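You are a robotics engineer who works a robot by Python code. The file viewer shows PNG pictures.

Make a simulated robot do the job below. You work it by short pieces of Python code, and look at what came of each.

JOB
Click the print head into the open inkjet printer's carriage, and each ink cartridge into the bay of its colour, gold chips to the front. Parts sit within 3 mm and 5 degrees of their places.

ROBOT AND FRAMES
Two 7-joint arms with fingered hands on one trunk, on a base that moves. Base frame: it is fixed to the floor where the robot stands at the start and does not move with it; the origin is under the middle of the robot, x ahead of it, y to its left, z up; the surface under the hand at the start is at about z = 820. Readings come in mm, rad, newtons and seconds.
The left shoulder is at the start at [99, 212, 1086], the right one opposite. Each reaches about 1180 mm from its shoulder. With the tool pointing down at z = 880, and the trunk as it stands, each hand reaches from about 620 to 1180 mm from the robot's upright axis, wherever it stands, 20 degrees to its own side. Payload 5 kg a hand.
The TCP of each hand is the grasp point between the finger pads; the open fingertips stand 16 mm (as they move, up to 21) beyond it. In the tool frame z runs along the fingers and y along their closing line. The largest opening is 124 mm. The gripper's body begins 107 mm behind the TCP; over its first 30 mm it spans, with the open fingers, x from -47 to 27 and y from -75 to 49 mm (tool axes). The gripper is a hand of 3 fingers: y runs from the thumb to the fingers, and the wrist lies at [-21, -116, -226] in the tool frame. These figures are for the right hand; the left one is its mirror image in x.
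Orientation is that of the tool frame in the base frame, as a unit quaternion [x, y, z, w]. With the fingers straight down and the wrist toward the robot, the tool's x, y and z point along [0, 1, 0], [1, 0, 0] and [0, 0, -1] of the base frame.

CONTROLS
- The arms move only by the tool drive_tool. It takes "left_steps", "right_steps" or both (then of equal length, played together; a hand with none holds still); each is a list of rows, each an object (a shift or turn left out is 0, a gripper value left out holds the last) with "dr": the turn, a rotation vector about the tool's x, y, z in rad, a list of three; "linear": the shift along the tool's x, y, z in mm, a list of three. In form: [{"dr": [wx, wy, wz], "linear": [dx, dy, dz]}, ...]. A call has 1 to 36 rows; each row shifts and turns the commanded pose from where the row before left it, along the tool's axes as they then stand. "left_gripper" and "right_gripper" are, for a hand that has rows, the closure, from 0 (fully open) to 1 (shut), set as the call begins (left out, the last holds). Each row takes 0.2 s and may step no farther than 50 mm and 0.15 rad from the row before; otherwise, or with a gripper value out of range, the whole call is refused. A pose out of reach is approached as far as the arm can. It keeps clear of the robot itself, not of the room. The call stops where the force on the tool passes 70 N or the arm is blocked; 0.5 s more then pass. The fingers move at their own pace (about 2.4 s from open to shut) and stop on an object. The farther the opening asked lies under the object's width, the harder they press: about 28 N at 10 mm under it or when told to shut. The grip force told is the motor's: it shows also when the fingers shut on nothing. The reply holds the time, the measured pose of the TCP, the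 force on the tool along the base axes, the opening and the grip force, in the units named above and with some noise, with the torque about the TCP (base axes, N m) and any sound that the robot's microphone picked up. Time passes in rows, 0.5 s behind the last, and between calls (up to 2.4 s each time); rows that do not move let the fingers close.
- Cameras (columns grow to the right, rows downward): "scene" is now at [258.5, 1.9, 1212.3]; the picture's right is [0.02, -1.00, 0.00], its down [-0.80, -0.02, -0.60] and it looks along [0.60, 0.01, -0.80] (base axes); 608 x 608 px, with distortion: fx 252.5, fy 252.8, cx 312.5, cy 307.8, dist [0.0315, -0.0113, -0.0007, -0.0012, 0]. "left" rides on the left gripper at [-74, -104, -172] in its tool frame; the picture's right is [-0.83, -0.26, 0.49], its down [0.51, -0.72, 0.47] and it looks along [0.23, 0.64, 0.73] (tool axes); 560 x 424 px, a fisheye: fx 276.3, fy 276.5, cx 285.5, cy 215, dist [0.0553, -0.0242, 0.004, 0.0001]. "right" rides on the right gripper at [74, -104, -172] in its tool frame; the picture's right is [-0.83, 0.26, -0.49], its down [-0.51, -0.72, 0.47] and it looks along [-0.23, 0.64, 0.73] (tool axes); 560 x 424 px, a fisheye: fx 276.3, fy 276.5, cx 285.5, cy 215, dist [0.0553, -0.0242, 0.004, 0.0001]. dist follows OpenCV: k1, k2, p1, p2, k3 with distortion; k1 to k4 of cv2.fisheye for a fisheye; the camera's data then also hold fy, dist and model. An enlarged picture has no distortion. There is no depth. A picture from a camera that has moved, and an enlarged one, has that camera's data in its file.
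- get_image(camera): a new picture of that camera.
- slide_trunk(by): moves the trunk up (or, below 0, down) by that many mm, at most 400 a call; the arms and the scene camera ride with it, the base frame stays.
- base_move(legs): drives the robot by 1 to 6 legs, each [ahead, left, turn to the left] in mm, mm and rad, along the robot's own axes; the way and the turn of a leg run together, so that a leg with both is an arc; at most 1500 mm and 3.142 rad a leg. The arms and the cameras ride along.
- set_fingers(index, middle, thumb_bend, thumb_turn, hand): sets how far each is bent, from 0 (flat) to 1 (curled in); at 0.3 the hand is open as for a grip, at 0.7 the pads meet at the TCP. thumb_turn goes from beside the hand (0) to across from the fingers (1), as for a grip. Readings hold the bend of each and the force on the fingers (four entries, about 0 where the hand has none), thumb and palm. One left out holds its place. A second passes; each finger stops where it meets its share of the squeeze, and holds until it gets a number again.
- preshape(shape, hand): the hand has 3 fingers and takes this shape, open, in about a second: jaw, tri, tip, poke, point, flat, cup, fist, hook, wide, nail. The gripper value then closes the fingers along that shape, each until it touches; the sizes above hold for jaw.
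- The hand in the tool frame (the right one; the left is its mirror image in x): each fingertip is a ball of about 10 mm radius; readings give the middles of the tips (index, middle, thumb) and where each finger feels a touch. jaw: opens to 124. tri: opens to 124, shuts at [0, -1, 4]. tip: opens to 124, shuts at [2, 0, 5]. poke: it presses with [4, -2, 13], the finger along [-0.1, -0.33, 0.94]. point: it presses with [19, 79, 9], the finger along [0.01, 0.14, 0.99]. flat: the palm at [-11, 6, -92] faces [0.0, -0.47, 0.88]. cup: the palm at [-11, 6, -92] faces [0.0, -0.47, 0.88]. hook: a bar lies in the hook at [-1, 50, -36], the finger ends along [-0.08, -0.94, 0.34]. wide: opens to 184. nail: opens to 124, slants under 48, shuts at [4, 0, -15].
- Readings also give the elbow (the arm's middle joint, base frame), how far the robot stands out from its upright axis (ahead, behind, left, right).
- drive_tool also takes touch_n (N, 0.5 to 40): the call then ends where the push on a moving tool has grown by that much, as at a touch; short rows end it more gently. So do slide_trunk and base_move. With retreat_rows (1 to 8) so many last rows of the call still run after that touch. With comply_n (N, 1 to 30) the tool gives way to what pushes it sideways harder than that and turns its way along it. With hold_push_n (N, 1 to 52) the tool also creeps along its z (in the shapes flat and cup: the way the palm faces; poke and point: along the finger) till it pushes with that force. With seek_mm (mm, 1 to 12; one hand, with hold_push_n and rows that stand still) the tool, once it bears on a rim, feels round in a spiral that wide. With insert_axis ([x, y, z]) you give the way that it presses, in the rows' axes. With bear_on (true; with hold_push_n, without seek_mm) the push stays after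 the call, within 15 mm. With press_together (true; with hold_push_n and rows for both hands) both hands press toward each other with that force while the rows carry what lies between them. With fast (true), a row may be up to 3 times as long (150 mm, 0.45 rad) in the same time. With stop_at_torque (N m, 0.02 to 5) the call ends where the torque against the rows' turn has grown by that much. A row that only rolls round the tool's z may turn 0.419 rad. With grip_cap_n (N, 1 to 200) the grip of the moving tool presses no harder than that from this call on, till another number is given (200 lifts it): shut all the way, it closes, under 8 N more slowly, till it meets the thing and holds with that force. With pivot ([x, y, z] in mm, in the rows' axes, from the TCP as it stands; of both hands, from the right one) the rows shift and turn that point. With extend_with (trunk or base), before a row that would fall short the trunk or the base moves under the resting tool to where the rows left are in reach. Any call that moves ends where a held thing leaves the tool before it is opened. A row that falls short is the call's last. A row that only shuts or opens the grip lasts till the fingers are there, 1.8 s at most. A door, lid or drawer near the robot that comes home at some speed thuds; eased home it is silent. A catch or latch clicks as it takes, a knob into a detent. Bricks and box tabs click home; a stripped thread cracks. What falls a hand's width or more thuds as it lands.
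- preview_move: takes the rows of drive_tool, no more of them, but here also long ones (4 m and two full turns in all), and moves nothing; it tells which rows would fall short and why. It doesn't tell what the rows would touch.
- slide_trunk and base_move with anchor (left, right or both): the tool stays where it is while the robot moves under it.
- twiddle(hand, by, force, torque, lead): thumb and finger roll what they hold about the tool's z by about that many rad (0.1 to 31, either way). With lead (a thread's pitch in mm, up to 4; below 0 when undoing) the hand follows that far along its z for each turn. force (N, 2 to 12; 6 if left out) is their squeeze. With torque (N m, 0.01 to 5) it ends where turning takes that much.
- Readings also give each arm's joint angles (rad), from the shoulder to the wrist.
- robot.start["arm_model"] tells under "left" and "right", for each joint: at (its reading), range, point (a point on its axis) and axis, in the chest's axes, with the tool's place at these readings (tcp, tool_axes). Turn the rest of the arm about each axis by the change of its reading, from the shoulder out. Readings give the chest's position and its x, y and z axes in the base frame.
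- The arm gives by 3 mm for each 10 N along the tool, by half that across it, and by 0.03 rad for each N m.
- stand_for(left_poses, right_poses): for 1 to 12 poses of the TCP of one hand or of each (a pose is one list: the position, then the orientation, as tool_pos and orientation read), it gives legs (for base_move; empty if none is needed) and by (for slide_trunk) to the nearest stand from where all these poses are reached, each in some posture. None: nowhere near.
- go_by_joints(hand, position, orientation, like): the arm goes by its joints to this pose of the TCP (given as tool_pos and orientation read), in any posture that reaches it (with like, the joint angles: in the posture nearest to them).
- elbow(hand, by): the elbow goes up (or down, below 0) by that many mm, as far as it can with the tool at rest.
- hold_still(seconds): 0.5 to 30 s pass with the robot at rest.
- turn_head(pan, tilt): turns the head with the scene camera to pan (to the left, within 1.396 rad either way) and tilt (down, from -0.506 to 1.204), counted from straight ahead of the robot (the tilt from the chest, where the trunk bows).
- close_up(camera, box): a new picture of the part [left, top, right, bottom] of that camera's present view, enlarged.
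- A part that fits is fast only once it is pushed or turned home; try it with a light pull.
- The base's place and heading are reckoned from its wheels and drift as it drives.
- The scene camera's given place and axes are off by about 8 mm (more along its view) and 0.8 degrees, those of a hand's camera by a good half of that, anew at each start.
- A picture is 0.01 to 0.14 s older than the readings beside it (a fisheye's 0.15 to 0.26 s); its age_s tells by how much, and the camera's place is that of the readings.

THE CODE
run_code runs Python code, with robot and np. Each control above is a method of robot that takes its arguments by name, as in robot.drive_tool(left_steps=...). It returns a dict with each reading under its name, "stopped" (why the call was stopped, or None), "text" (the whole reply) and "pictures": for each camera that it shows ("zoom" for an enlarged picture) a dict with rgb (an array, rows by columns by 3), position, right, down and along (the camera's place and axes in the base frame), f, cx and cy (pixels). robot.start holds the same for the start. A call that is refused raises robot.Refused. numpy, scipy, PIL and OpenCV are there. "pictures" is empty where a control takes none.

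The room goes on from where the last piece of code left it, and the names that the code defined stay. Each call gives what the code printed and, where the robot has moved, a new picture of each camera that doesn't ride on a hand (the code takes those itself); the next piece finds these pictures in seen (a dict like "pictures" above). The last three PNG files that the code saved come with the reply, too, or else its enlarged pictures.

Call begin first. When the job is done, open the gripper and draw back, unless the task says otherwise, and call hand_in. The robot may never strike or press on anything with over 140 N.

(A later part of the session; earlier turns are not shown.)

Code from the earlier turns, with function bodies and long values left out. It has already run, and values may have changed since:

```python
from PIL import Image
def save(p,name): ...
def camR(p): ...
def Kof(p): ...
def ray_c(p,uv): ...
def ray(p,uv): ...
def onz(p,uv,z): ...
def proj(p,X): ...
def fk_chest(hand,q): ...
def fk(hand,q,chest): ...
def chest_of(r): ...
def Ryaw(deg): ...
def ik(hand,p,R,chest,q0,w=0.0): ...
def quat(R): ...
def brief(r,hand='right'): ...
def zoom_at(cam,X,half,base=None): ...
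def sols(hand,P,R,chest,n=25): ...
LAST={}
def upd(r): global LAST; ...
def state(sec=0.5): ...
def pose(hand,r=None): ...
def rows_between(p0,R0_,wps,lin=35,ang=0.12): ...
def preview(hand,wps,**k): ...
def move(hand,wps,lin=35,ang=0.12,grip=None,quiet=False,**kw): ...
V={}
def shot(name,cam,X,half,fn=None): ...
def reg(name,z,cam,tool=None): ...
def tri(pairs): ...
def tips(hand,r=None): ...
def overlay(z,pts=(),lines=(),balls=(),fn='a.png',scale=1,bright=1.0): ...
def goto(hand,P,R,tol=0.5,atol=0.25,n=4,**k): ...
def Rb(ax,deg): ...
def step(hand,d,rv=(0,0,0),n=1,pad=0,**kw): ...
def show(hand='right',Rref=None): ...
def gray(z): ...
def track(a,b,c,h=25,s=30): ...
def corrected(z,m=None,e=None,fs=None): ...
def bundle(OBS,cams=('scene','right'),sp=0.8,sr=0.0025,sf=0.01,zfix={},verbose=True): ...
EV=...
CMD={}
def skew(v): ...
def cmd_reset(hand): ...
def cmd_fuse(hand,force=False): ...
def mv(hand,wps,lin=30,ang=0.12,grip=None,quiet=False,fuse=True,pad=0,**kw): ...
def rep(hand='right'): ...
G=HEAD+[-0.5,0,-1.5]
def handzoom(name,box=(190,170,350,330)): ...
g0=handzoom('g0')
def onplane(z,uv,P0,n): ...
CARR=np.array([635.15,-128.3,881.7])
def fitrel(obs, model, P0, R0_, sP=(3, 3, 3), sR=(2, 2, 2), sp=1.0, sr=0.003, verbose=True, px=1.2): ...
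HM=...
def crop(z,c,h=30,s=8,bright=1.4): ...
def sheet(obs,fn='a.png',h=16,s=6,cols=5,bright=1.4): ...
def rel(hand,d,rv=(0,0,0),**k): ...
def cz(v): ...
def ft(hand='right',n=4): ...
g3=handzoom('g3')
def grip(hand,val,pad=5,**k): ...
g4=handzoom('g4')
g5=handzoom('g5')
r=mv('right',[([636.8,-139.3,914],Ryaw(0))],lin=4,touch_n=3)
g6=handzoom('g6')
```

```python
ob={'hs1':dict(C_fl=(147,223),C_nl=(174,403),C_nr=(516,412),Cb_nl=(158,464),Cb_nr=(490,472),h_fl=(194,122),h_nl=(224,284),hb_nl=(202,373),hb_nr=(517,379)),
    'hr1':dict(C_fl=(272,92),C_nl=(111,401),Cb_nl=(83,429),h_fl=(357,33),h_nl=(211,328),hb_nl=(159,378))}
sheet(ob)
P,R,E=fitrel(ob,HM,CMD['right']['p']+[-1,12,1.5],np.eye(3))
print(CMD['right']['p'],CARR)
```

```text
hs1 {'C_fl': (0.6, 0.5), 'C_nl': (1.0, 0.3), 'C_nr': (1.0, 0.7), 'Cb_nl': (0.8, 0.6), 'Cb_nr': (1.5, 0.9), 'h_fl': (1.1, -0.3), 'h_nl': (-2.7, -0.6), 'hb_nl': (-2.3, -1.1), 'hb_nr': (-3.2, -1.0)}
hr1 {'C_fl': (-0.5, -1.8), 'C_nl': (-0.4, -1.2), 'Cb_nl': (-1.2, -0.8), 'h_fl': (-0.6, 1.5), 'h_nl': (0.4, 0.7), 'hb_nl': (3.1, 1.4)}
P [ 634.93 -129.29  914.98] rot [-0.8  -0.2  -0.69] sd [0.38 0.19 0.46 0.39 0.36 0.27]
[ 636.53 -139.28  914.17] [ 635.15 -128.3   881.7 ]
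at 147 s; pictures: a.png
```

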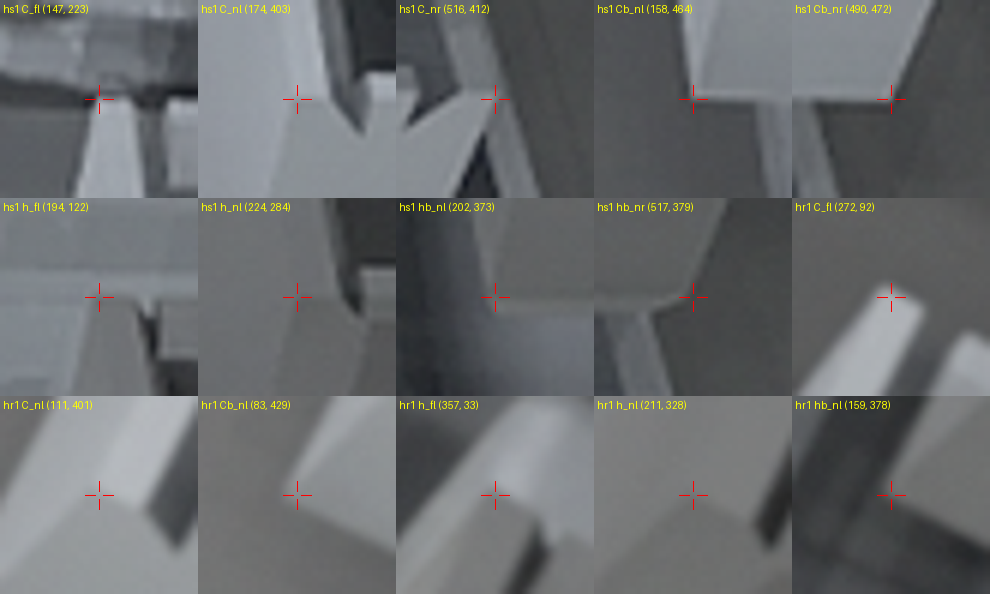

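```python
r=rel('right',[0.2,1.2,-4],rv=(0.5,0,0.4),lin=2,touch_n=4)
for i in range(3):
    r=rel('right',[0,0,-3.6],lin=1,touch_n=4,pad=3); print(r.get('right_mean force'),r['right_finger forces'])
    if r['stopped']: break
print(ft())
z=shot('hs2','scene',[635,-128,890],38)
z=shot('hr2','right',[645,-110,890],70)
```

```text
right meas [ 636.  -137.2  911.1] cmd [ 636.73 -138.08  910.17] dR [-0.37  0.08 -0.07] F [0.4, -0.3, -0.3] T [0.02, -0.03, 0.0] gap 50.0 gf 16.0 [] []
right meas [ 637.6 -139.2  906. ] cmd [ 636.73 -138.08  906.57] dR [-0.37  0.08 -0.07] F [0.0, -1.4, -0.3] T [-0.01, 0.0, -0.03] gap 50.0 gf 15.6 [] []
[0.09, -0.01, -0.87] [8.4, 6.7, 0.1, 0.0, 15.2, 0.0]
right meas [ 636.7 -138.6  903.2] cmd [ 636.73 -138.08  902.97] dR [-0.37  0.08 -0.07] F [0.0, 0.9, -0.5] T [-0.01, 0.01, 0.01] gap 49.8 gf 16.0 [] []
[-0.03, 0.03, -0.5] [9.1, 6.8, 0.1, 0.0, 15.8, 0.1]
right meas [ 638.  -137.2  900.7] cmd [ 636.73 -138.08  900.7 ] dR [-0.37 -0.09 -0.07] F [-0.6, -0.4, -0.9] T [-0.04, -0.08, -0.03] gap 49.7 gf 16.5 ["stopped in row 5 (right hand): the force on the tool changed by as much as was asked; the commanded pose now lies on the row's line, as far along as the tool got"] []
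None [8.8, 8.9, 0.0, 0.0, 15.8, 0.0]
(array([-1.03, -0.04, -0.08]), array([-0.01, -0.07, -0.07]))
at 155 s; pictures: scene, v_hs2.png, v_hr2.png
```

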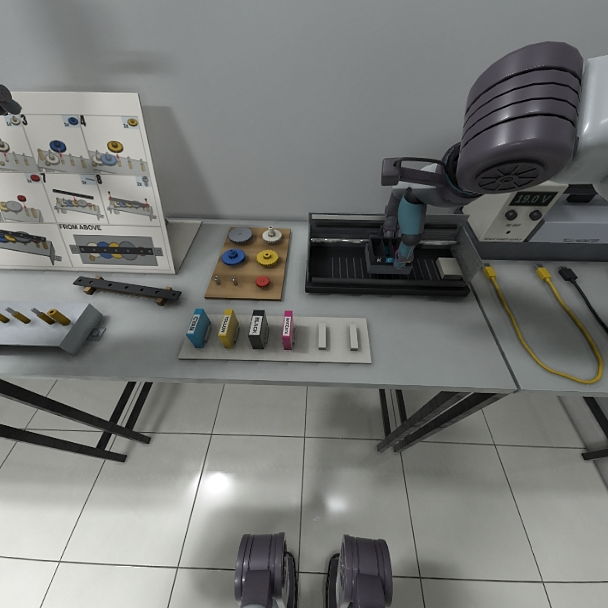

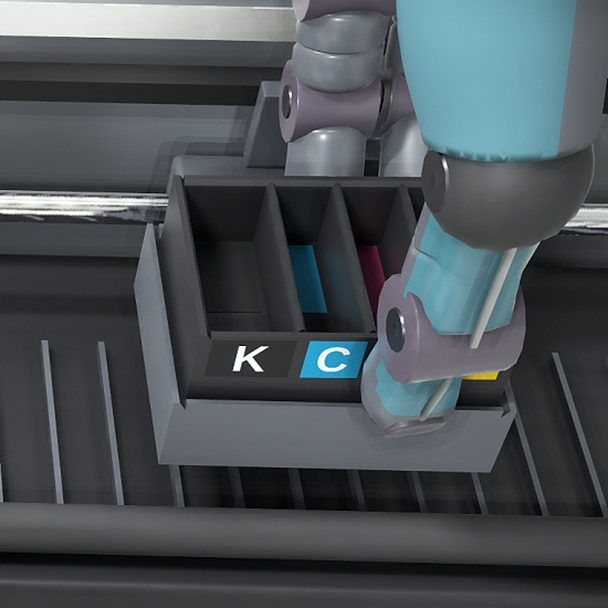

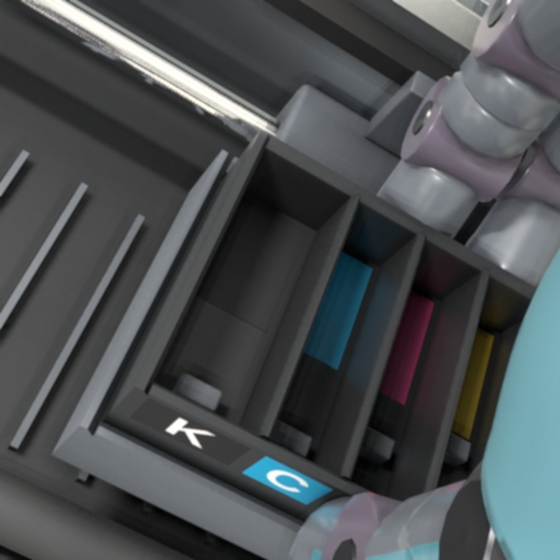

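```python
r=rel('right',[0,0,1.5],lin=1.5)
r=grip('right',0.55,pad=4); print(r['text'].split('head pan')[-1])
z=shot('t','scene',[635,-128,890],38)
print(ft(n=2))
```

```text
right meas [ 637.  -138.3  901.1] cmd [ 636.73 -138.08  902.2 ] dR [-0.37  0.08 -0.07] F [0.6, -0.9, -0.8] T [0.0, 0.03, -0.03] gap 49.7 gf 15.7 [] []
right meas [ 636.  -138.1  902.2] cmd [ 636.73 -138.08  902.2 ] dR [-0.37 -0.09 -0.07] F [-2.9, -0.3, -1.1] T [0.01, -0.06, -0.05] gap 55.2 gf 0.0 [] []
    [0.1, 3.7, 0.1, 0.0, 0.1, 0.0] [[7.6, 36.7, 6.2], [-14.8, 37.6, 5.1], [0.1, -40.2, 5.0]] [None, [-15.1, 67.1, -14.9], None]
, tilt: [0.024, 0.922]
(array([-3.29, -0.06, -0.01]), array([ 0.03, -0.08, -0.02]))
at 158 s; pictures: scene, v_t.png
```

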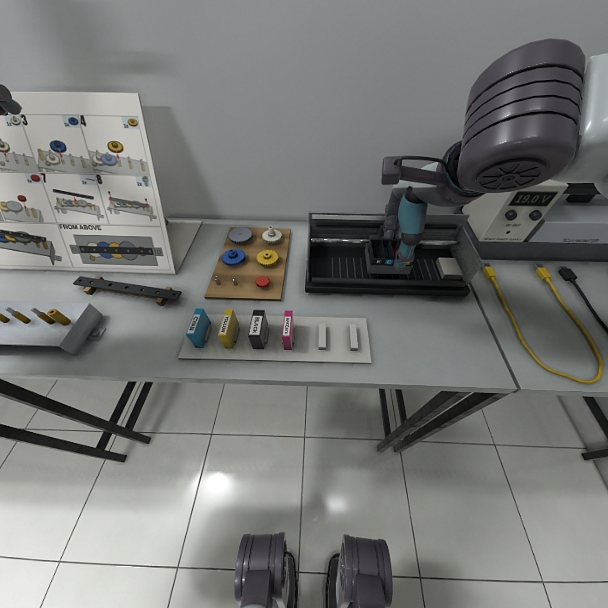

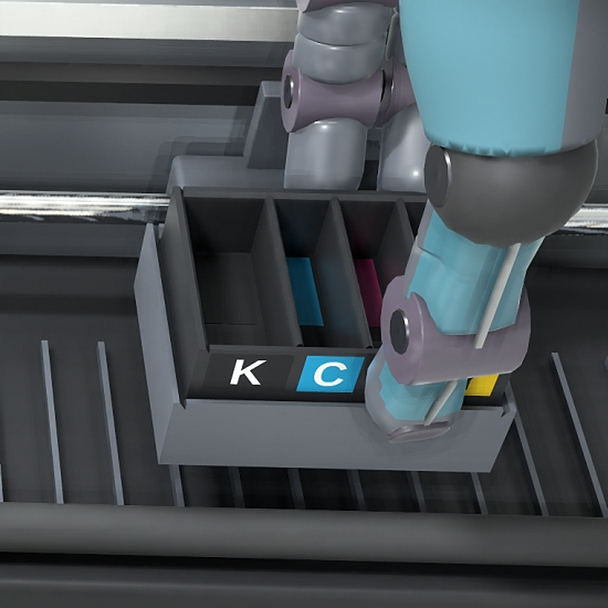

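```python
r=rel('right',[-0.5,0,15],lin=3); r=rel('right',[0,0,50],lin=15,fuse=True)
r=upd(robot.preshape(shape='poke',hand='right')); print([l for l in r['text'].split('\n') if l.startswith('right')])
r=state()
z=shot('hs3','scene',[635,-128,885],36)
z=shot('hr3','right',[635,-120,890],55)
z=shot('t','scene',pose('right')[0]+[0,0,20],70); overlay(z,balls=tips('right'),fn='c.png')
```

```text
right meas [ 636.3 -137.8  918.1] cmd [ 636.23 -138.08  917.2 ] dR [-0.37  0.08 -0.07] F [-0.1, 0.1, 0.6] T [-0.02, -0.04, -0.01] gap 57.0 gf 0.0 [] []
right meas [ 635.7 -138.6  968.3] cmd [ 636.08 -138.2   967.97] dR [-0.29  0.06 -0.06] F [-0.3, -0.3, 0.3] T [0.01, -0.02, 0.01] gap 57.0 gf 0.2 [] []
['right_tool_pos: [635.3, -138.6, 968.3]', 'right_orientation: [0.704, 0.71, 0.0, -0.001]', 'right_ft_force: [1.0, 0.4, 0.8]', 'right_wrist_torque: [0.04, 0.0, 0.03]', 'right_finger_gap: 0.0', 'right_grip_force: 0.2', 'right_shape: poke', 'right_bend: [0.69, 0.92, 1.0, 0.92]', 'right_finger forces: [0.0, 0.0, 0.1, 0.0, 0.0, 0.0]', 'right_fingertips: [[3.7, 4.0, 5.2], [-13.0, -4.8, -54.5], [15.2, -0.7, -44.2]]', 'right_joint angles: [2.635, 0.953, -1.765, 2.311, 1.225, -1.382, 1.396]', 'right_elbow: [381.9, -583.3, 1203.5]']
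at 163 s; pictures: scene, v_hr3.png, v_t.png, c.png
```

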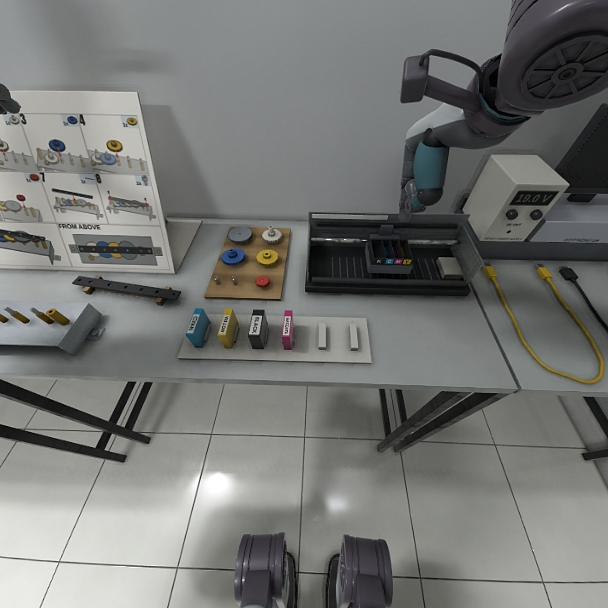

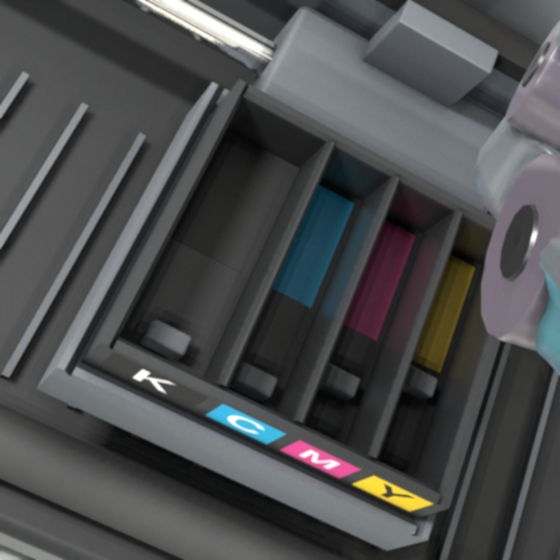

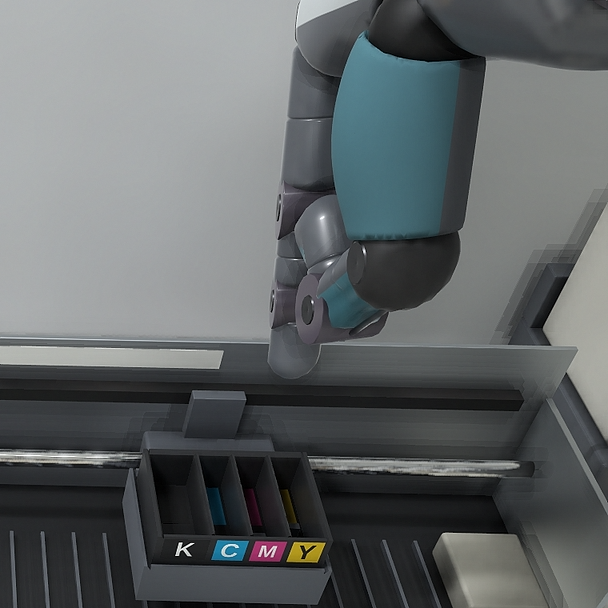

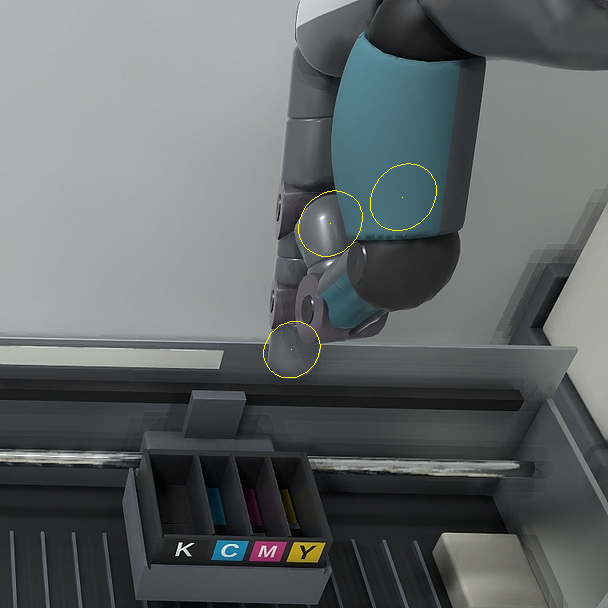

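```python
save(V['hs3'],'a.png')
tip=np.array([3.8,1.0,14.0])
tgt=np.array([635.0,-131.0,897.0])
r=mv('right',[(tgt-Ryaw(0)@tip+[0,0,30],Ryaw(0))],lin=15)
r=mv('right',[(tgt-Ryaw(0)@tip+[0,0,10],Ryaw(0))],lin=8)
r=rel('right',[0,0,-16],lin=1,touch_n=2.5)
print(r.get('right_touch'),r['right_finger forces'],r['right_fingertips'])
z=shot('t','scene',[635,-128,895],36,fn='b.png')
z=shot('t2','right',[635,-120,895],55,fn='c.png')
```

```text
right meas [ 635.  -134.3  940.6] cmd [ 634.24 -134.68  940.83] dR [-0.4   0.13 -0.13] F [-0.3, -0.5, -0.2] T [-0.02, 0.03, -0.03] gap 0.0 gf 0.1 [] []
right meas [ 632.9 -134.3  920. ] cmd [ 633.77 -134.71  920.69] dR [-0.27 -0.14  0.  ] F [-0.1, 0.2, 1.1] T [0.02, -0.02, 0.0] gap 0.0 gf 0.1 [] []
right meas [ 633.1 -135.2  912.5] cmd [ 633.77 -134.71  912.5 ] dR [-0.27 -0.14  0.  ] F [0.8, -0.3, 2.9] T [0.02, -0.03, 0.02] gap 0.0 gf 0.0 ["stopped in row 11 (right hand): the force on the tool changed by as much as was asked; the commanded pose now lies on the row's line, as far along as the tool got"] []
[[4.5, 5.2, 15.0], None, None] [2.7, 0.1, 0.0, 0.1, 0.0, 0.0] [[5.0, 2.2, 4.4], [-12.8, -3.5, -55.9], [8.2, -4.4, -49.8]]
at 168 s; pictures: scene, a.png, b.png, c.png
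```

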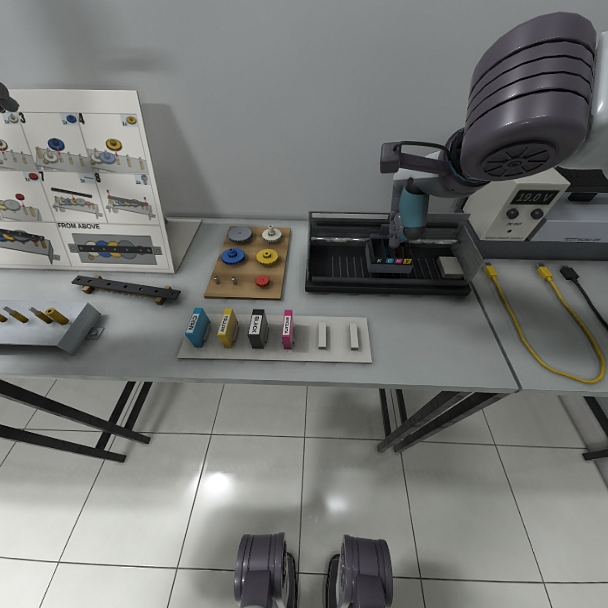

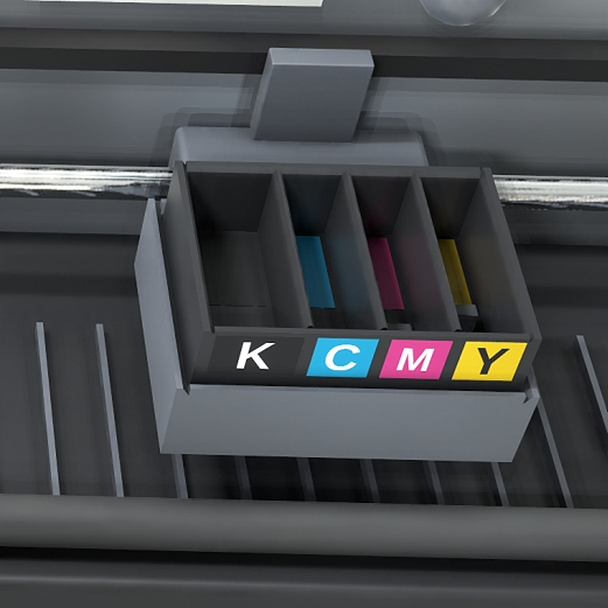

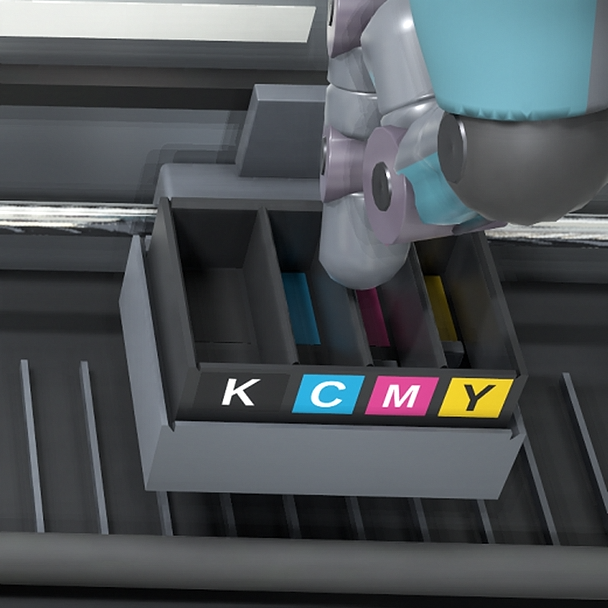

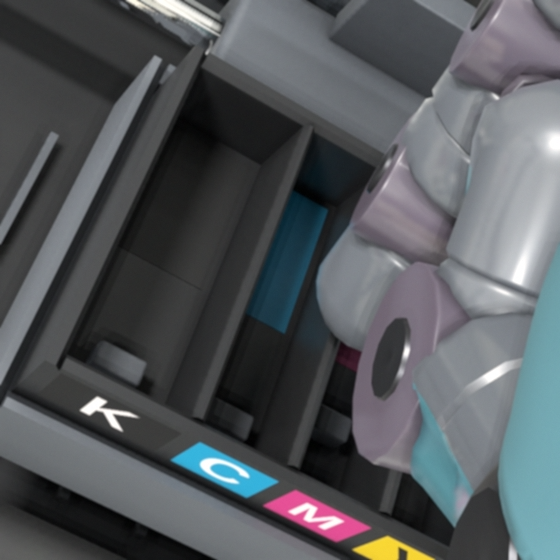

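```python
STD=set(robot.start.keys())
def extras(r):
    return [l for l in r['text'].split('\n') if not (l.startswith(('left','right','clock','trunk travel','robot x','stands out','chest','head pan')))]
def press(hand,maxF,maxd,stepmm=1.0,after=1):
    clicked=0; d=0
    while d<maxd:
        r=rel(hand,[0,0,-stepmm],lin=stepmm*1.01,pad=2,quiet=True); d+=stepmm
        Fm=np.array(r.get(hand+'_mean force',r[hand+'_ft_force'])); ex=extras(r)
        print(d,pose(hand)[0],'F',Fm,'T',r[hand+'_wrist_torque'],r.get(hand+'_touch'),ex)
        if any('click' in e.lower() for e in ex) or clicked: clicked+=1
        if r['stopped'] or np.linalg.norm(Fm)>maxF or clicked>after: break
    return clicked
press('right',25,16)
z=shot('t','scene',[635,-128,895],36,fn='b.png')
```

```text
1.0 [ 635.1 -135.7  912.2] F [0.68 0.4  3.84] T [0.08, -0.04, 0.03] [[4.9, 1.9, 13.8], None, None] ['heard: snap']
2.0 [ 633.8 -134.6  913.3] F [-0.79 -0.06  4.83] T [-0.01, -0.03, -0.01] [[4.7, 5.9, 14.4], None, None] []
3.0 [ 633.5 -134.6  913.3] F [-0.65 -0.19  6.47] T [0.0, -0.03, 0.0] [[4.9, 5.0, 14.2], None, None] []
4.0 [ 633.3 -134.5  913.4] F [-0.59 -0.63  9.07] T [0.03, -0.03, 0.02] [[4.7, 4.6, 14.1], None, None] []
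5.0 [ 633.9 -134.6  913.2] F [-0.79 -1.55 10.76] T [0.07, -0.04, 0.02] [[4.6, 3.5, 14.2], None, None] []
!! far from commanded [0.63 0.61 6.1 ]
, tilt: [0.024, 0.922]
6.0 [ 634.4 -134.1  912.6] F [-1.9  -1.29 12.31] T [0.03, -0.02, 0.02] [[5.1, 3.6, 14.3], None, None] []
!! far from commanded [-1.87  0.51  5.7 ]
, tilt: [0.024, 0.922]
7.0 [ 631.9 -134.2  911.2] F [-1.25 -1.59 14.56] T [0.03, -0.05, 0.03] [[3.7, 5.1, 14.3], None, None] []
!! far from commanded [-1.37  0.41  6.5 ]
, tilt: [0.024, 0.922]
8.0 [ 632.4 -134.3  911. ] F [-1.75 -1.64 16.88] T [0.08, -0.03, 0.01] [[4.0, 4.1, 14.2], None, None] []
!! far from commanded [-1.57  0.41  7.2 ]
, tilt: [0.024, 0.922]
9.0 [ 632.2 -134.3  910.7] F [-2.67 -1.92 18.83] T [0.06, -0.03, 0.0] [[4.2, 5.8, 13.4], None, None] []
!! far from commanded [-1.57  0.51  8.5 ]
, tilt: [0.024, 0.922]
10.0 [ 632.2 -134.2  911. ] F [-2.22 -2.37 21.24] T [0.05, -0.09, 0.03] [[3.8, 5.0, 14.1], None, None] []
!! far from commanded [-1.57  0.51  9.6 ]
, tilt: [0.024, 0.922]
11.0 [ 632.2 -134.2  911.1] F [-1.79 -2.74 23.58] T [0.11, -0.1, 0.03] [[4.3, 4.8, 14.6], None, None] []
!! far from commanded [-1.47  0.61 10.6 ]
, tilt: [0.024, 0.922]
12.0 [ 632.3 -134.1  911.1] F [-2.   -3.23 24.57] T [0.09, -0.12, 0.0] [[4.3, 4.8, 13.9], None, None] []
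!! far from commanded [ 0.13  0.41 11.7 ]
, tilt: [0.024, 0.922]
13.0 [ 633.9 -134.3  911.2] F [-3.52 -3.07 26.01] T [0.03, -0.09, -0.01] [[3.6, 5.2, 14.2], None, None] []
at 178 s; pictures: scene, b.png
```

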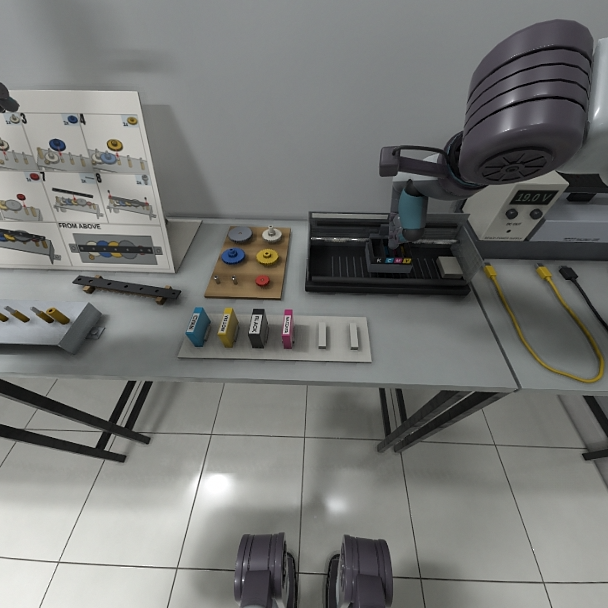

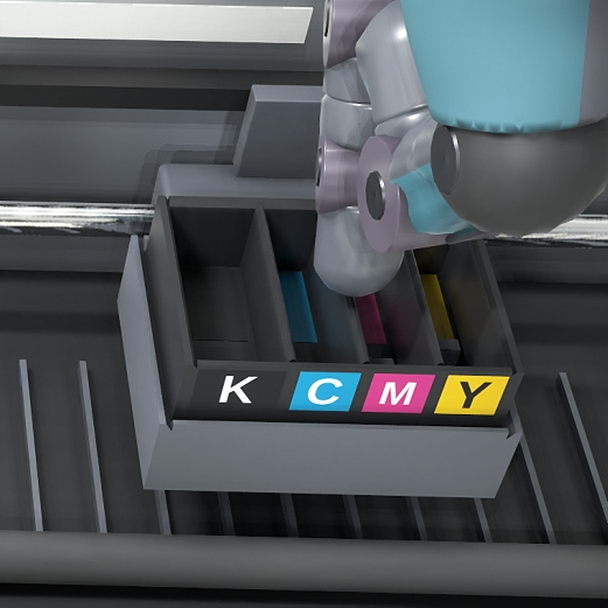

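```python
r=rel('right',[0,0,16],lin=4,quiet=True); print(extras(r)); r=rel('right',[0,0,55],lin=15,fuse=True); state()
z=shot('hs4','scene',[635,-128,885],36)
z=shot('hr4','right',[635,-120,890],55)
```

```text
[]
right meas [ 632.3 -133.6  968.3] cmd [ 633.24 -134.29  968.93] dR [-0.2 -0.1 -0. ] F [0.2, 0.3, -0.7] T [-0.02, 0.03, -0.02] gap 0.0 gf 0.0 [] []
at 181 s; pictures: scene, v_hs4.png, v_hr4.png
```

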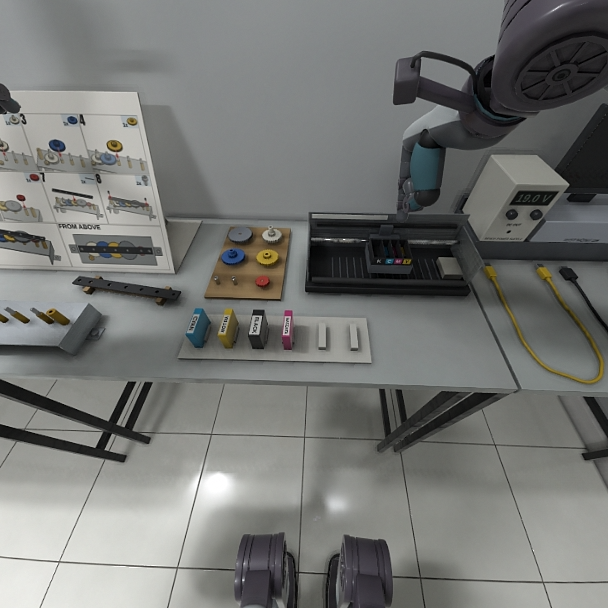

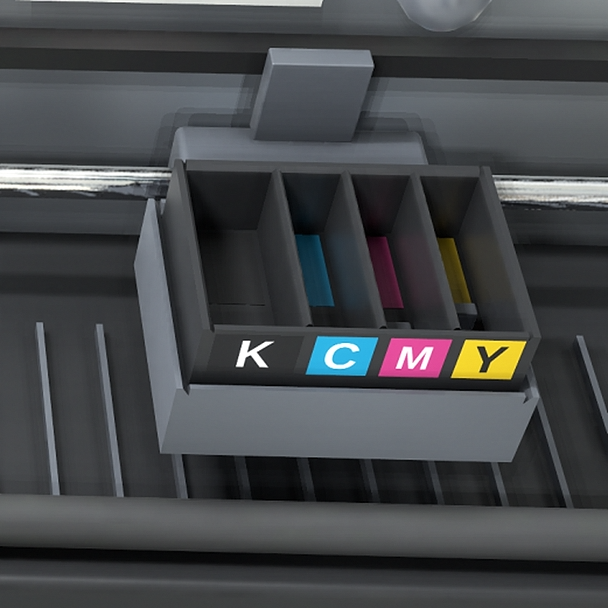

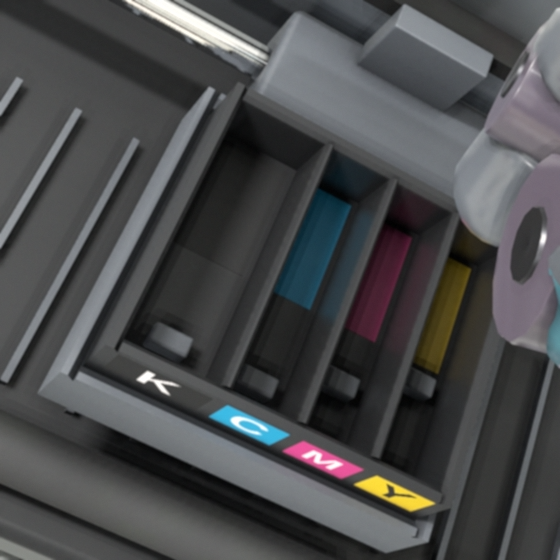

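```python
ob={'hs4':dict(C_fl=(149,198),C_nl=(177,389),C_nr=(539,397),Cb_nl=(160,453),Cb_nr=(512,462),T_fl=(270,48),T_fr=(371,50),h_fl=(177,159),h_nl=(205,330),h_nr=(541,337),h_fr=(489,166)),
    'hr4':dict(C_fl=(208,87),C_nl=(57,372),Cb_nl=(39,393),T_fl=(404,5),T_fr=(491,53),h_fl=(238,83),h_nl=(107,342),h_nr=(443,511))}
sheet(ob)
HP,HR,E=fitrel(ob,HM,np.array([635.15,-128.3,897]),np.eye(3))
EV.update(E)
for a_,b_ in (((277,171),(331,145)),((347,172),(394,180)),((415,175),(454,213))):
    print('div far',tri([(cz('hs4'),a_),(cz('hr4'),b_)]))
for a_,b_ in (((308,322),(227,384)),((383,324),(304,418)),((457,327),(378,455))):
    print('div near',tri([(cz('hs4'),a_),(cz('hr4'),b_)]))
for a_,b_ in (((319,235),(350,203)),((333,305),(308,309)),((386,237),(410,234)),((402,308),(373,340)),((454,239),(471,268)),((471,303),(439,374))):
    print('patch right edge',tri([(cz('hs4'),a_),(cz('hr4'),b_)]))
```

```text
hs4 {'C_fl': (-0.4, 0.4), 'C_nl': (0.6, -0.8), 'C_nr': (0.7, 1.0), 'Cb_nl': (0.5, 0.3), 'Cb_nr': (0.8, -0.1), 'T_fl': (-0.6, -0.3), 'T_fr': (-1.1, -0.2), 'h_fl': (0.7, -0.4), 'h_nl': (-1.0, -1.3), 'h_nr': (-1.4, 0.8), 'h_fr': (1.0, 0.6)}
hr4 {'C_fl': (0.3, -0.3), 'C_nl': (1.8, -0.2), 'Cb_nl': (-3.3, -1.0), 'T_fl': (-1.0, -0.7), 'T_fr': (0.6, 2.6), 'h_fl': (0.5, 1.2), 'h_nl': (-2.0, 1.5), 'h_nr': (2.4, -3.1)}
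P [ 634.68 -128.02  896.22] rot [ 0.04 -0.13 -0.48] sd [0.35 0.19 0.41 0.33 0.35 0.22]
div far [ 662.38 -115.87  894.19]
div far [ 661.84 -131.48  894.74]
div far [ 662.   -147.03  894.12]
div near [ 609.22 -114.96  896.28]
div near [ 609.81 -131.1   895.64]
div near [ 609.58 -147.06  895.48]
patch right edge [ 661.29 -129.13  876.87]
patch right edge [ 635.19 -128.48  878.39]
patch right edge [ 661.7  -144.99  876.33]
patch right edge [ 635.87 -144.49  877.34]
patch right edge [ 661.19 -161.1   876.59]
patch right edge [ 634.39 -159.36  880.63]
at 181 s; pictures: a.png
```

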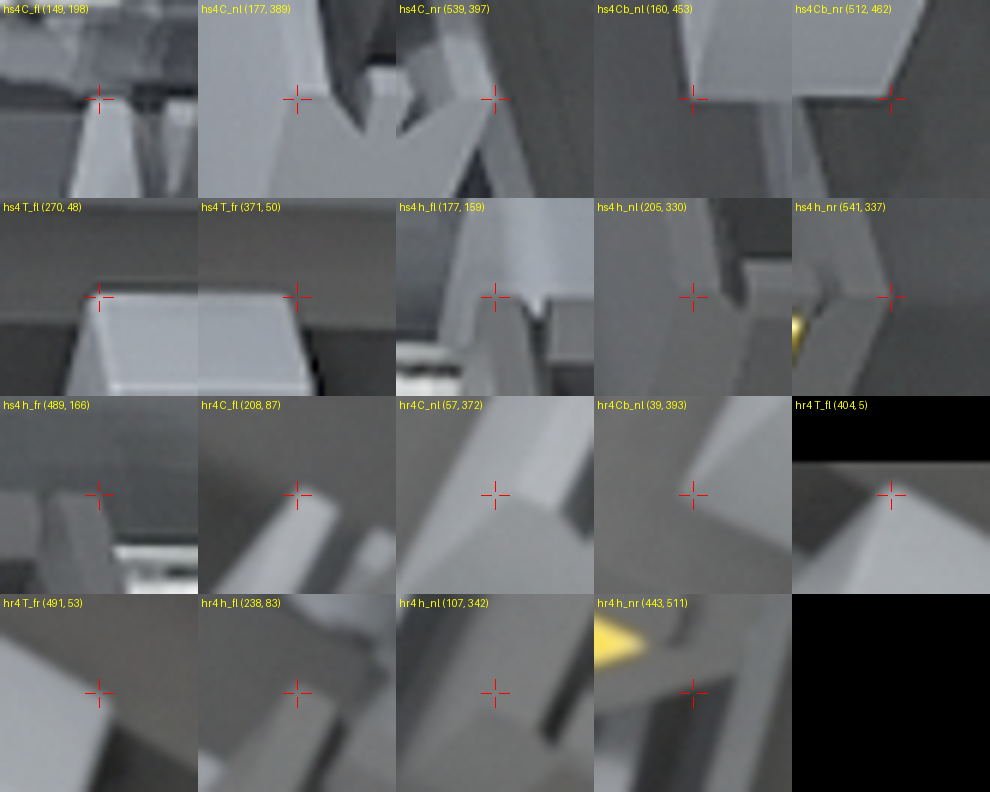

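```python
BAY=dict(K=-104.8,C=-123.35,M=-139.2,Y=-155.0)
r=mv('right',[([600,-110,1000],Ryaw(40)),([540,-50,1010],Ryaw(90))])
r=upd(robot.preshape(shape='tip',hand='right')); print([l for l in r['text'].split('\n') if l.startswith('right')])
for g in (0.45,0.55,0.62):
    r=grip('right',g,pad=4); print(r['right_bend'])
z=shot('t','scene',pose('right')[0]+[0,0,25],75); overlay(z,balls=tips('right'),fn='a.png')
z=shot('t2','right',pose('right')[0],90); overlay(z,balls=tips('right'),fn='b.png')
```

```text
right meas [ 540.2  -49.6 1009.8] cmd [ 540.08  -49.82 1009.87] dR [-0.17 -0.    0.  ] F [0.5, -0.5, 0.4] T [-0.01, -0.01, -0.03] gap 0.0 gf 0.0 [] []
['right_tool_pos: [540.4, -49.7, 1009.5]', 'right_orientation: [0.0, 1.0, -0.002, 0.0]', 'right_ft_force: [0.4, -0.4, -0.3]', 'right_wrist_torque: [-0.03, -0.04, 0.01]', 'right_finger_gap: 111.8', 'right_grip_force: 0.1', 'right_shape: tip', 'right_bend: [0.32, 0.93, 0.33, 0.98]', 'right_finger forces: [0.1, 0.0, 0.1, 0.0, 0.0, 0.0]', 'right_fingertips: [[0.2, 68.6, 4.0], [-12.8, -3.5, -55.9], [-0.3, -68.9, 2.7]]', 'right_joint angles: [2.485, 0.929, -1.522, 2.185, 2.061, -1.08, -0.33]', 'right_elbow: [403.7, -572.6, 1172.0]']
right meas [ 540.5  -49.7 1009.6] cmd [ 540.08  -49.82 1009.87] dR [-0.17 -0.    0.  ] F [-0.2, -0.7, 0.4] T [0.0, 0.0, 0.02] gap 68.2 gf 0.1 [] []
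    [0.0, 0.0, 0.0, 0.0, 0.0, 0.0] [[0.0, 43.9, 4.2], [-12.8, -3.5, -55.9], [0.0, -45.0, 3.6]] None
[0.47, 0.93, 0.48, 1.0]
right meas [ 540.5  -49.7 1009.6] cmd [ 540.08  -49.82 1009.87] dR [-0.17 -0.    0.  ] F [-0.2, -0.3, -1.6] T [0.03, 0.02, 0.0] gap 56.7 gf 0.1 [] []
    [0.1, 0.0, 0.0, 0.1, 0.0, 0.1] [[-0.5, 37.7, 5.0], [-12.3, -3.9, -57.2], [-0.1, -38.9, 4.1]] None
[0.51, 0.93, 0.52, 1.0]
right meas [ 540.5  -49.7 1009.6] cmd [ 540.08  -49.82 1009.87] dR [-0.17 -0.    0.  ] F [0.0, -0.2, 1.0] T [0.0, 0.0, 0.0] gap 45.9 gf 0.1 [] []
    [0.1, 0.1, 0.0, 0.0, 0.0, 0.0] [[-1.0, 32.9, 4.9], [-12.3, -3.9, -57.2], [-0.1, -34.2, 3.9]] None
[0.54, 0.93, 0.55, 1.0]
at 192 s; pictures: scene, a.png, v_t2.png, b.png
```

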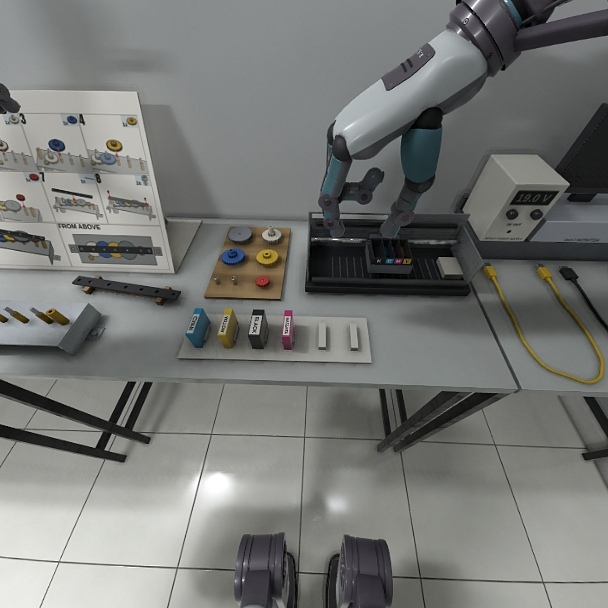

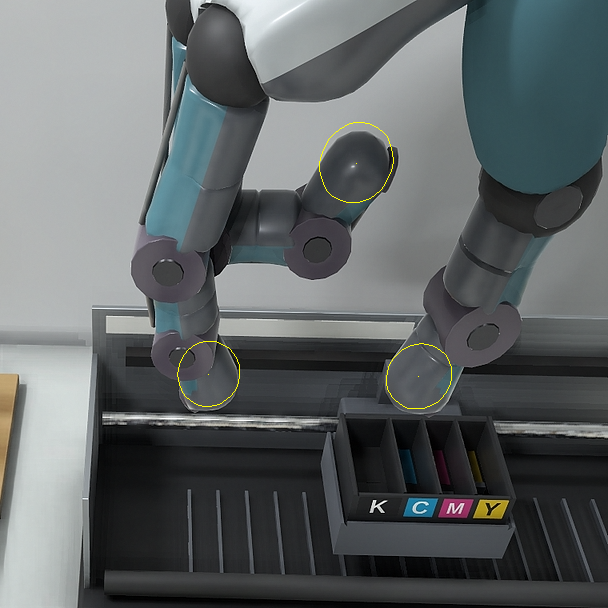

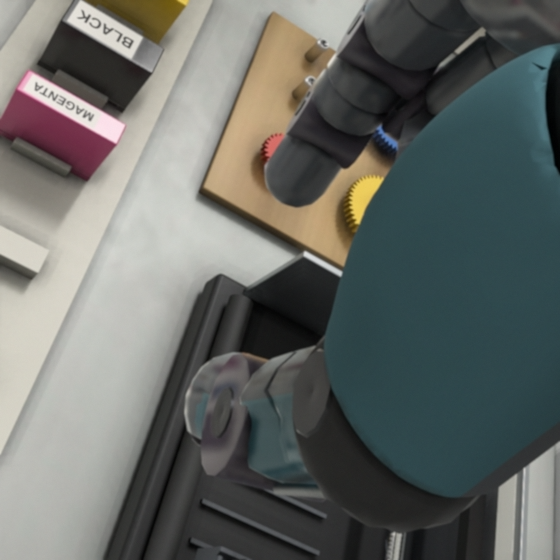

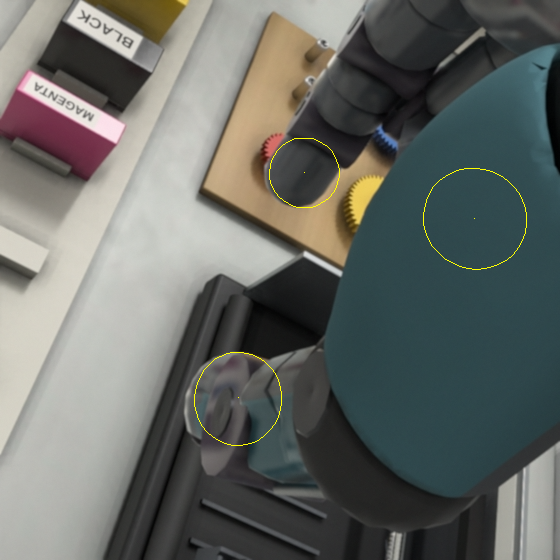

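```python
def T2(v1,a,v2,b): return tri([(cz(v1),a),(cz(v2),b)])
cs={'Y':[T2('s_cy',a,'r180_cy',b) for a,b in (((378,155),(219,298)),((432,156),(158,275)),((381,347),(263,81)),((324,346),(316,105)))],
    'C':[T2('s_cy',a,'r180_cy',b) for a,b in (((166,150),(446,393)),((219,151),(390,372)),((153,341),(469,177)),((95,340),(516,199)))],
    'K':[T2('s_km',a,'r180_km',b) for a,b in (((148,153),(452,411)),((227,154),(376,376)),((194,346),(455,199)),((110,344),(518,235)))],
    'M':[T2('s_km',a,'r180_km',b) for a,b in (((374,158),(231,301)),((429,159),(178,274)),((412,351),(279,100)),((353,350),(326,126)))]}
CT={}
for k,c in cs.items():
    c=np.array(c); CT[k]=c.mean(0); print(k,c.mean(0),'len',(c[0,0]+c[1,0]-c[2,0]-c[3,0])/2,'w',(c[0,1]+c[3,1]-c[1,1]-c[2,1])/2,'yaw',np.degrees((c[0,1]+c[1,1]-c[2,1]-c[3,1])/100)); print(c)
print('chip',onplane(cz('r180_km'),[(180,289),(215,304),(205,323),(170,307),(134,346),(181,372)],[np.array(cs['M'])[:2,0].mean(),0,0],np.array([1.,0,0])))
print('bottom',onplane(cz('s_km'),[(366,431),(423,432),(368,443),(422,444)],[np.array(cs['M'])[2:,0].mean(),0,0],np.array([1.,0,0])))
```

```text
Y [479.42 153.6  867.86] len 50.72325525676129 w 12.288381827649587 yaw 0.4211145217879879
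[[504.63 159.92 868.15]
 [504.94 147.65 867.82]
 [454.15 147.26 867.73]
 [453.98 159.57 867.76]]
C [479.46 203.21 867.66] len 50.84090575643097 w 12.361175714107404 yaw -0.03799922959830148
[[504.74 209.37 867.83]
 [505.01 197.01 867.62]
 [454.1  197.04 867.6 ]
 [453.98 209.41 867.58]]
K [480.19 104.3  868.6 ] len 50.5469219528737 w 18.116504247838456 yaw -0.05907792218683551
[[505.13 113.39 869.27]
 [505.8   95.15 868.75]
 [454.93  95.33 868.26]
 [454.9  113.31 868.13]]
M [480.44  54.62 868.52] len 50.87658866863063 w 12.408041467264525 yaw 0.2753385266957895
[[505.81  60.93 868.67]
 [505.95  48.55 868.63]
 [455.08  48.28 868.38]
 [454.93  60.72 868.4 ]]
chip [[505.88  50.7  863.04]
 [505.88  58.41 864.28]
 [505.88  58.95 854.33]
 [505.88  50.9  853.51]
 [505.88  48.67 827.57]
 [505.88  60.8  826.36]]
bottom [[455.    61.26 831.12]
 [455.    48.03 831.43]
 [455.    61.32 825.14]
 [455.    48.65 825.41]]
at 192 s; pictures: none, as the robot has not moved
```

```python
CP={k:np.array([479.9,CT[k][1],868.1]) for k in CT}
def above(k):
    Gp=CP[k]+[-0.65,-0.5,-13.1]
    r=mv('right',[([500,max(Gp[1]-60,20),980],Ryaw(150)),(Gp+[0,0,90],Ryaw(180))],grip=0.5)
    r=mv('right',[(Gp+[0,0,65],Ryaw(180))],lin=15)
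    r=mv('right',[(Gp+[0,0,48],Ryaw(180))],lin=10)
    r=mv('right',[(Gp+[0,0,36],Ryaw(180))],lin=8)
    state(); print(LAST['right_joint angles'],LAST['right_fingertips'])
    return Gp
def boxpts(c,L,W,H):
    return [np.array(c)+[sx*L/2,sy*W/2,-h] for h in (0,H) for sx in (1,-1) for sy in (1,-1)]
WID=dict(Y=12.4,M=12.4,C=12.4,K=18.1)
Gp=above('Y')
z=shot('t','scene',CP['Y']+[0,0,5],45); overlay(z,balls=tips('right')[[0,2]],pts=boxpts(CP['Y'],50.7,12.4,43.3),fn='a.png')
z=shot('t2','right',CP['Y']+[0,0,5],70); overlay(z,balls=tips('right')[[0,2]],pts=boxpts(CP['Y'],50.7,12.4,43.3),fn='b.png')
```

```text
right meas [478.  153.6 946. ] cmd [478.7  153.26 945.51] dR [-0.02  0.11 -0.02] F [-0.1, -0.3, -0.8] T [-0.02, 0.01, -0.01] gap 60.2 gf 0.0 [] []
right meas [479.2 153.9 920.2] cmd [479.25 153.35 920.09] dR [-0.    0.13 -0.06] F [-0.1, 0.1, 0.7] T [-0.04, 0.04, -0.01] gap 60.2 gf 0.0 [] []
right meas [478.7 152.3 903.3] cmd [479.1  152.9  903.09] dR [ 0.    0.13 -0.07] F [0.1, 0.0, 0.2] T [0.03, -0.01, 0.0] gap 60.2 gf 0.0 [] []
right meas [479.6 152.6 891.4] cmd [479.32 152.98 891.08] dR [-0.14  0.14 -0.07] F [0.0, -0.1, 0.0] T [-0.02, -0.02, -0.02] gap 60.2 gf 0.1 [] []
[2.213, 0.192, -1.499, 1.801, 2.239, -1.6, -1.496] [[0.6, 40.9, 4.9], [-12.3, -3.9, -57.2], [0.3, -42.0, 2.7]]
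at 198 s; pictures: scene, a.png, v_t2.png, b.png
```

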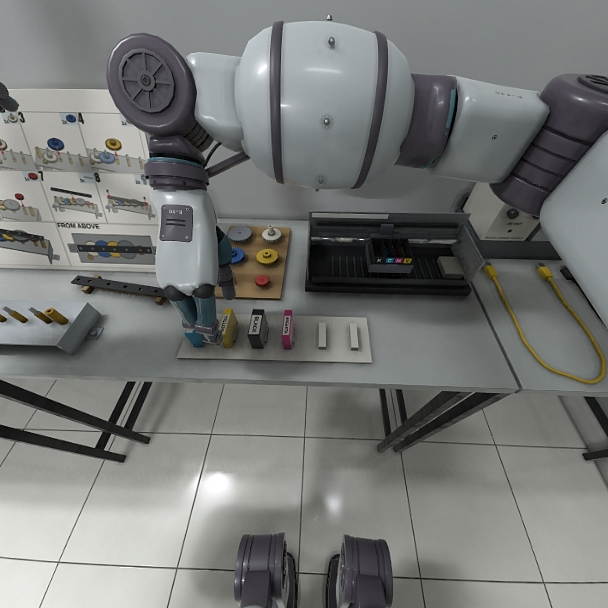

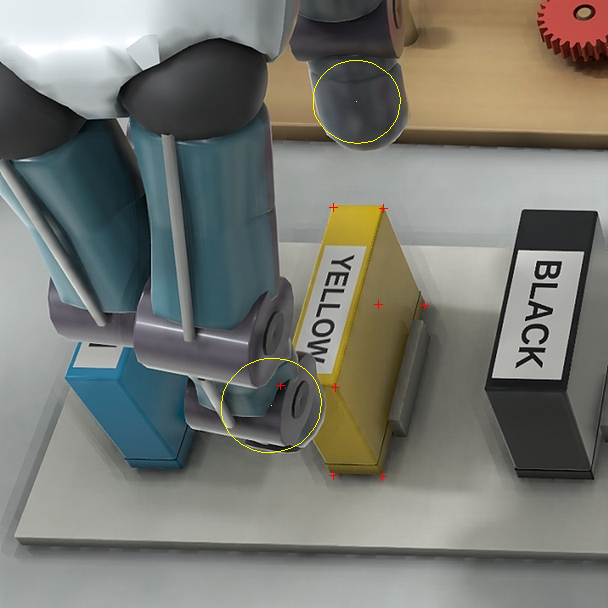

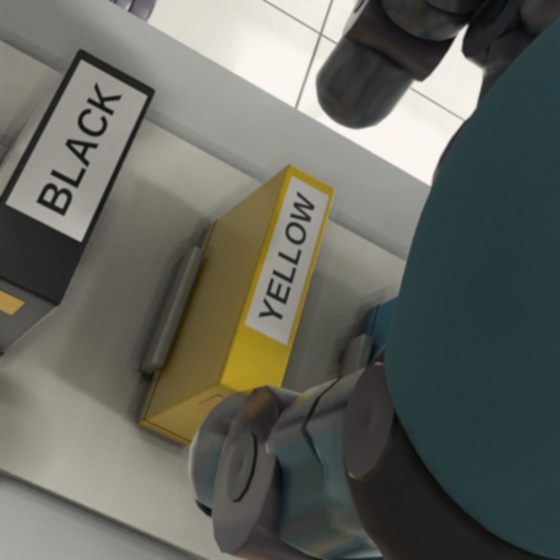

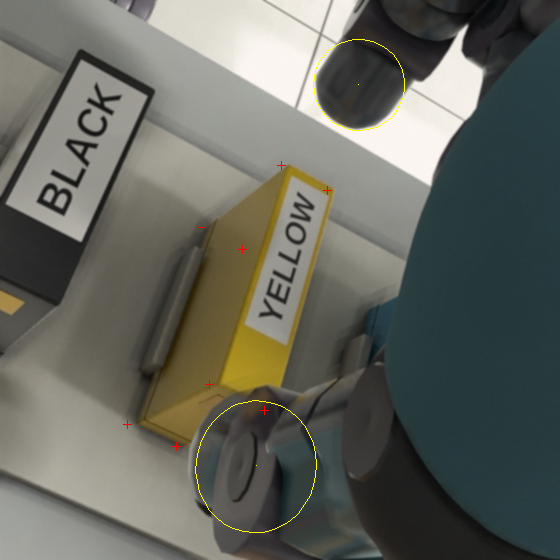

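```python
def pick(k,Gp):
    r=mv('right',[(Gp+[0,0,14],Ryaw(180))],lin=4,touch_n=3)
    if r['stopped']: return
    r=mv('right',[(Gp,Ryaw(180))],lin=3,touch_n=3)
    if r['stopped']: return
    r=grip('right',0.76,grip_cap_n=10,pad=6)
    state(); rep()
    return True
ok=pick('Y',Gp+[0,0.9,0])
g0=handzoom('g0',(200,190,330,320)); save(g0,'a.png')
z=shot('t','scene',CP['Y']+[0,0,-10],45); overlay(z,pts=boxpts(CP['Y'],50.7,12.4,43.3),fn='b.png')
```

```text
right meas [478.6 153.9 870.1] cmd [479.1  153.98 869.23] dR [-0.    0.13 -0.07] F [0.1, 0.6, -0.3] T [0.03, 0.0, 0.01] gap 60.2 gf 0.2 [] []
right meas [480.4 153.7 855. ] cmd [479.47 153.94 855.  ] dR [ 0.   -0.13  0.28] F [0.1, -0.2, 0.2] T [0.01, 0.0, -0.03] gap 60.2 gf 0.0 [] []
right meas [480.4 153.8 855.2] cmd [479.47 153.94 855.  ] dR [ 0.08 -0.21  0.28] F [-0.1, 0.8, 0.5] T [0.01, -0.02, 0.01] gap 46.5 gf 10.2 [] []
    [9.4, 0.0, 0.0, 0.0, 9.4, 0.0] [[1.3, 33.6, 4.9], [-12.7, -3.2, -70.7], [0.8, -34.9, 3.0]] [[1.0, 25.6, 5.4], None, [-0.1, -25.5, 2.9]]
right meas [480.4 153.8 855.2] cmd [479.47 153.94 855.  ] dR [ 0.08 -0.21  0.28] F [0.3, 0.2, -0.8] T [0.02, 0.01, 0.03] gap 46.5 gf 10.0 [] []
at 204 s; pictures: scene, a.png, v_t.png, b.png
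```

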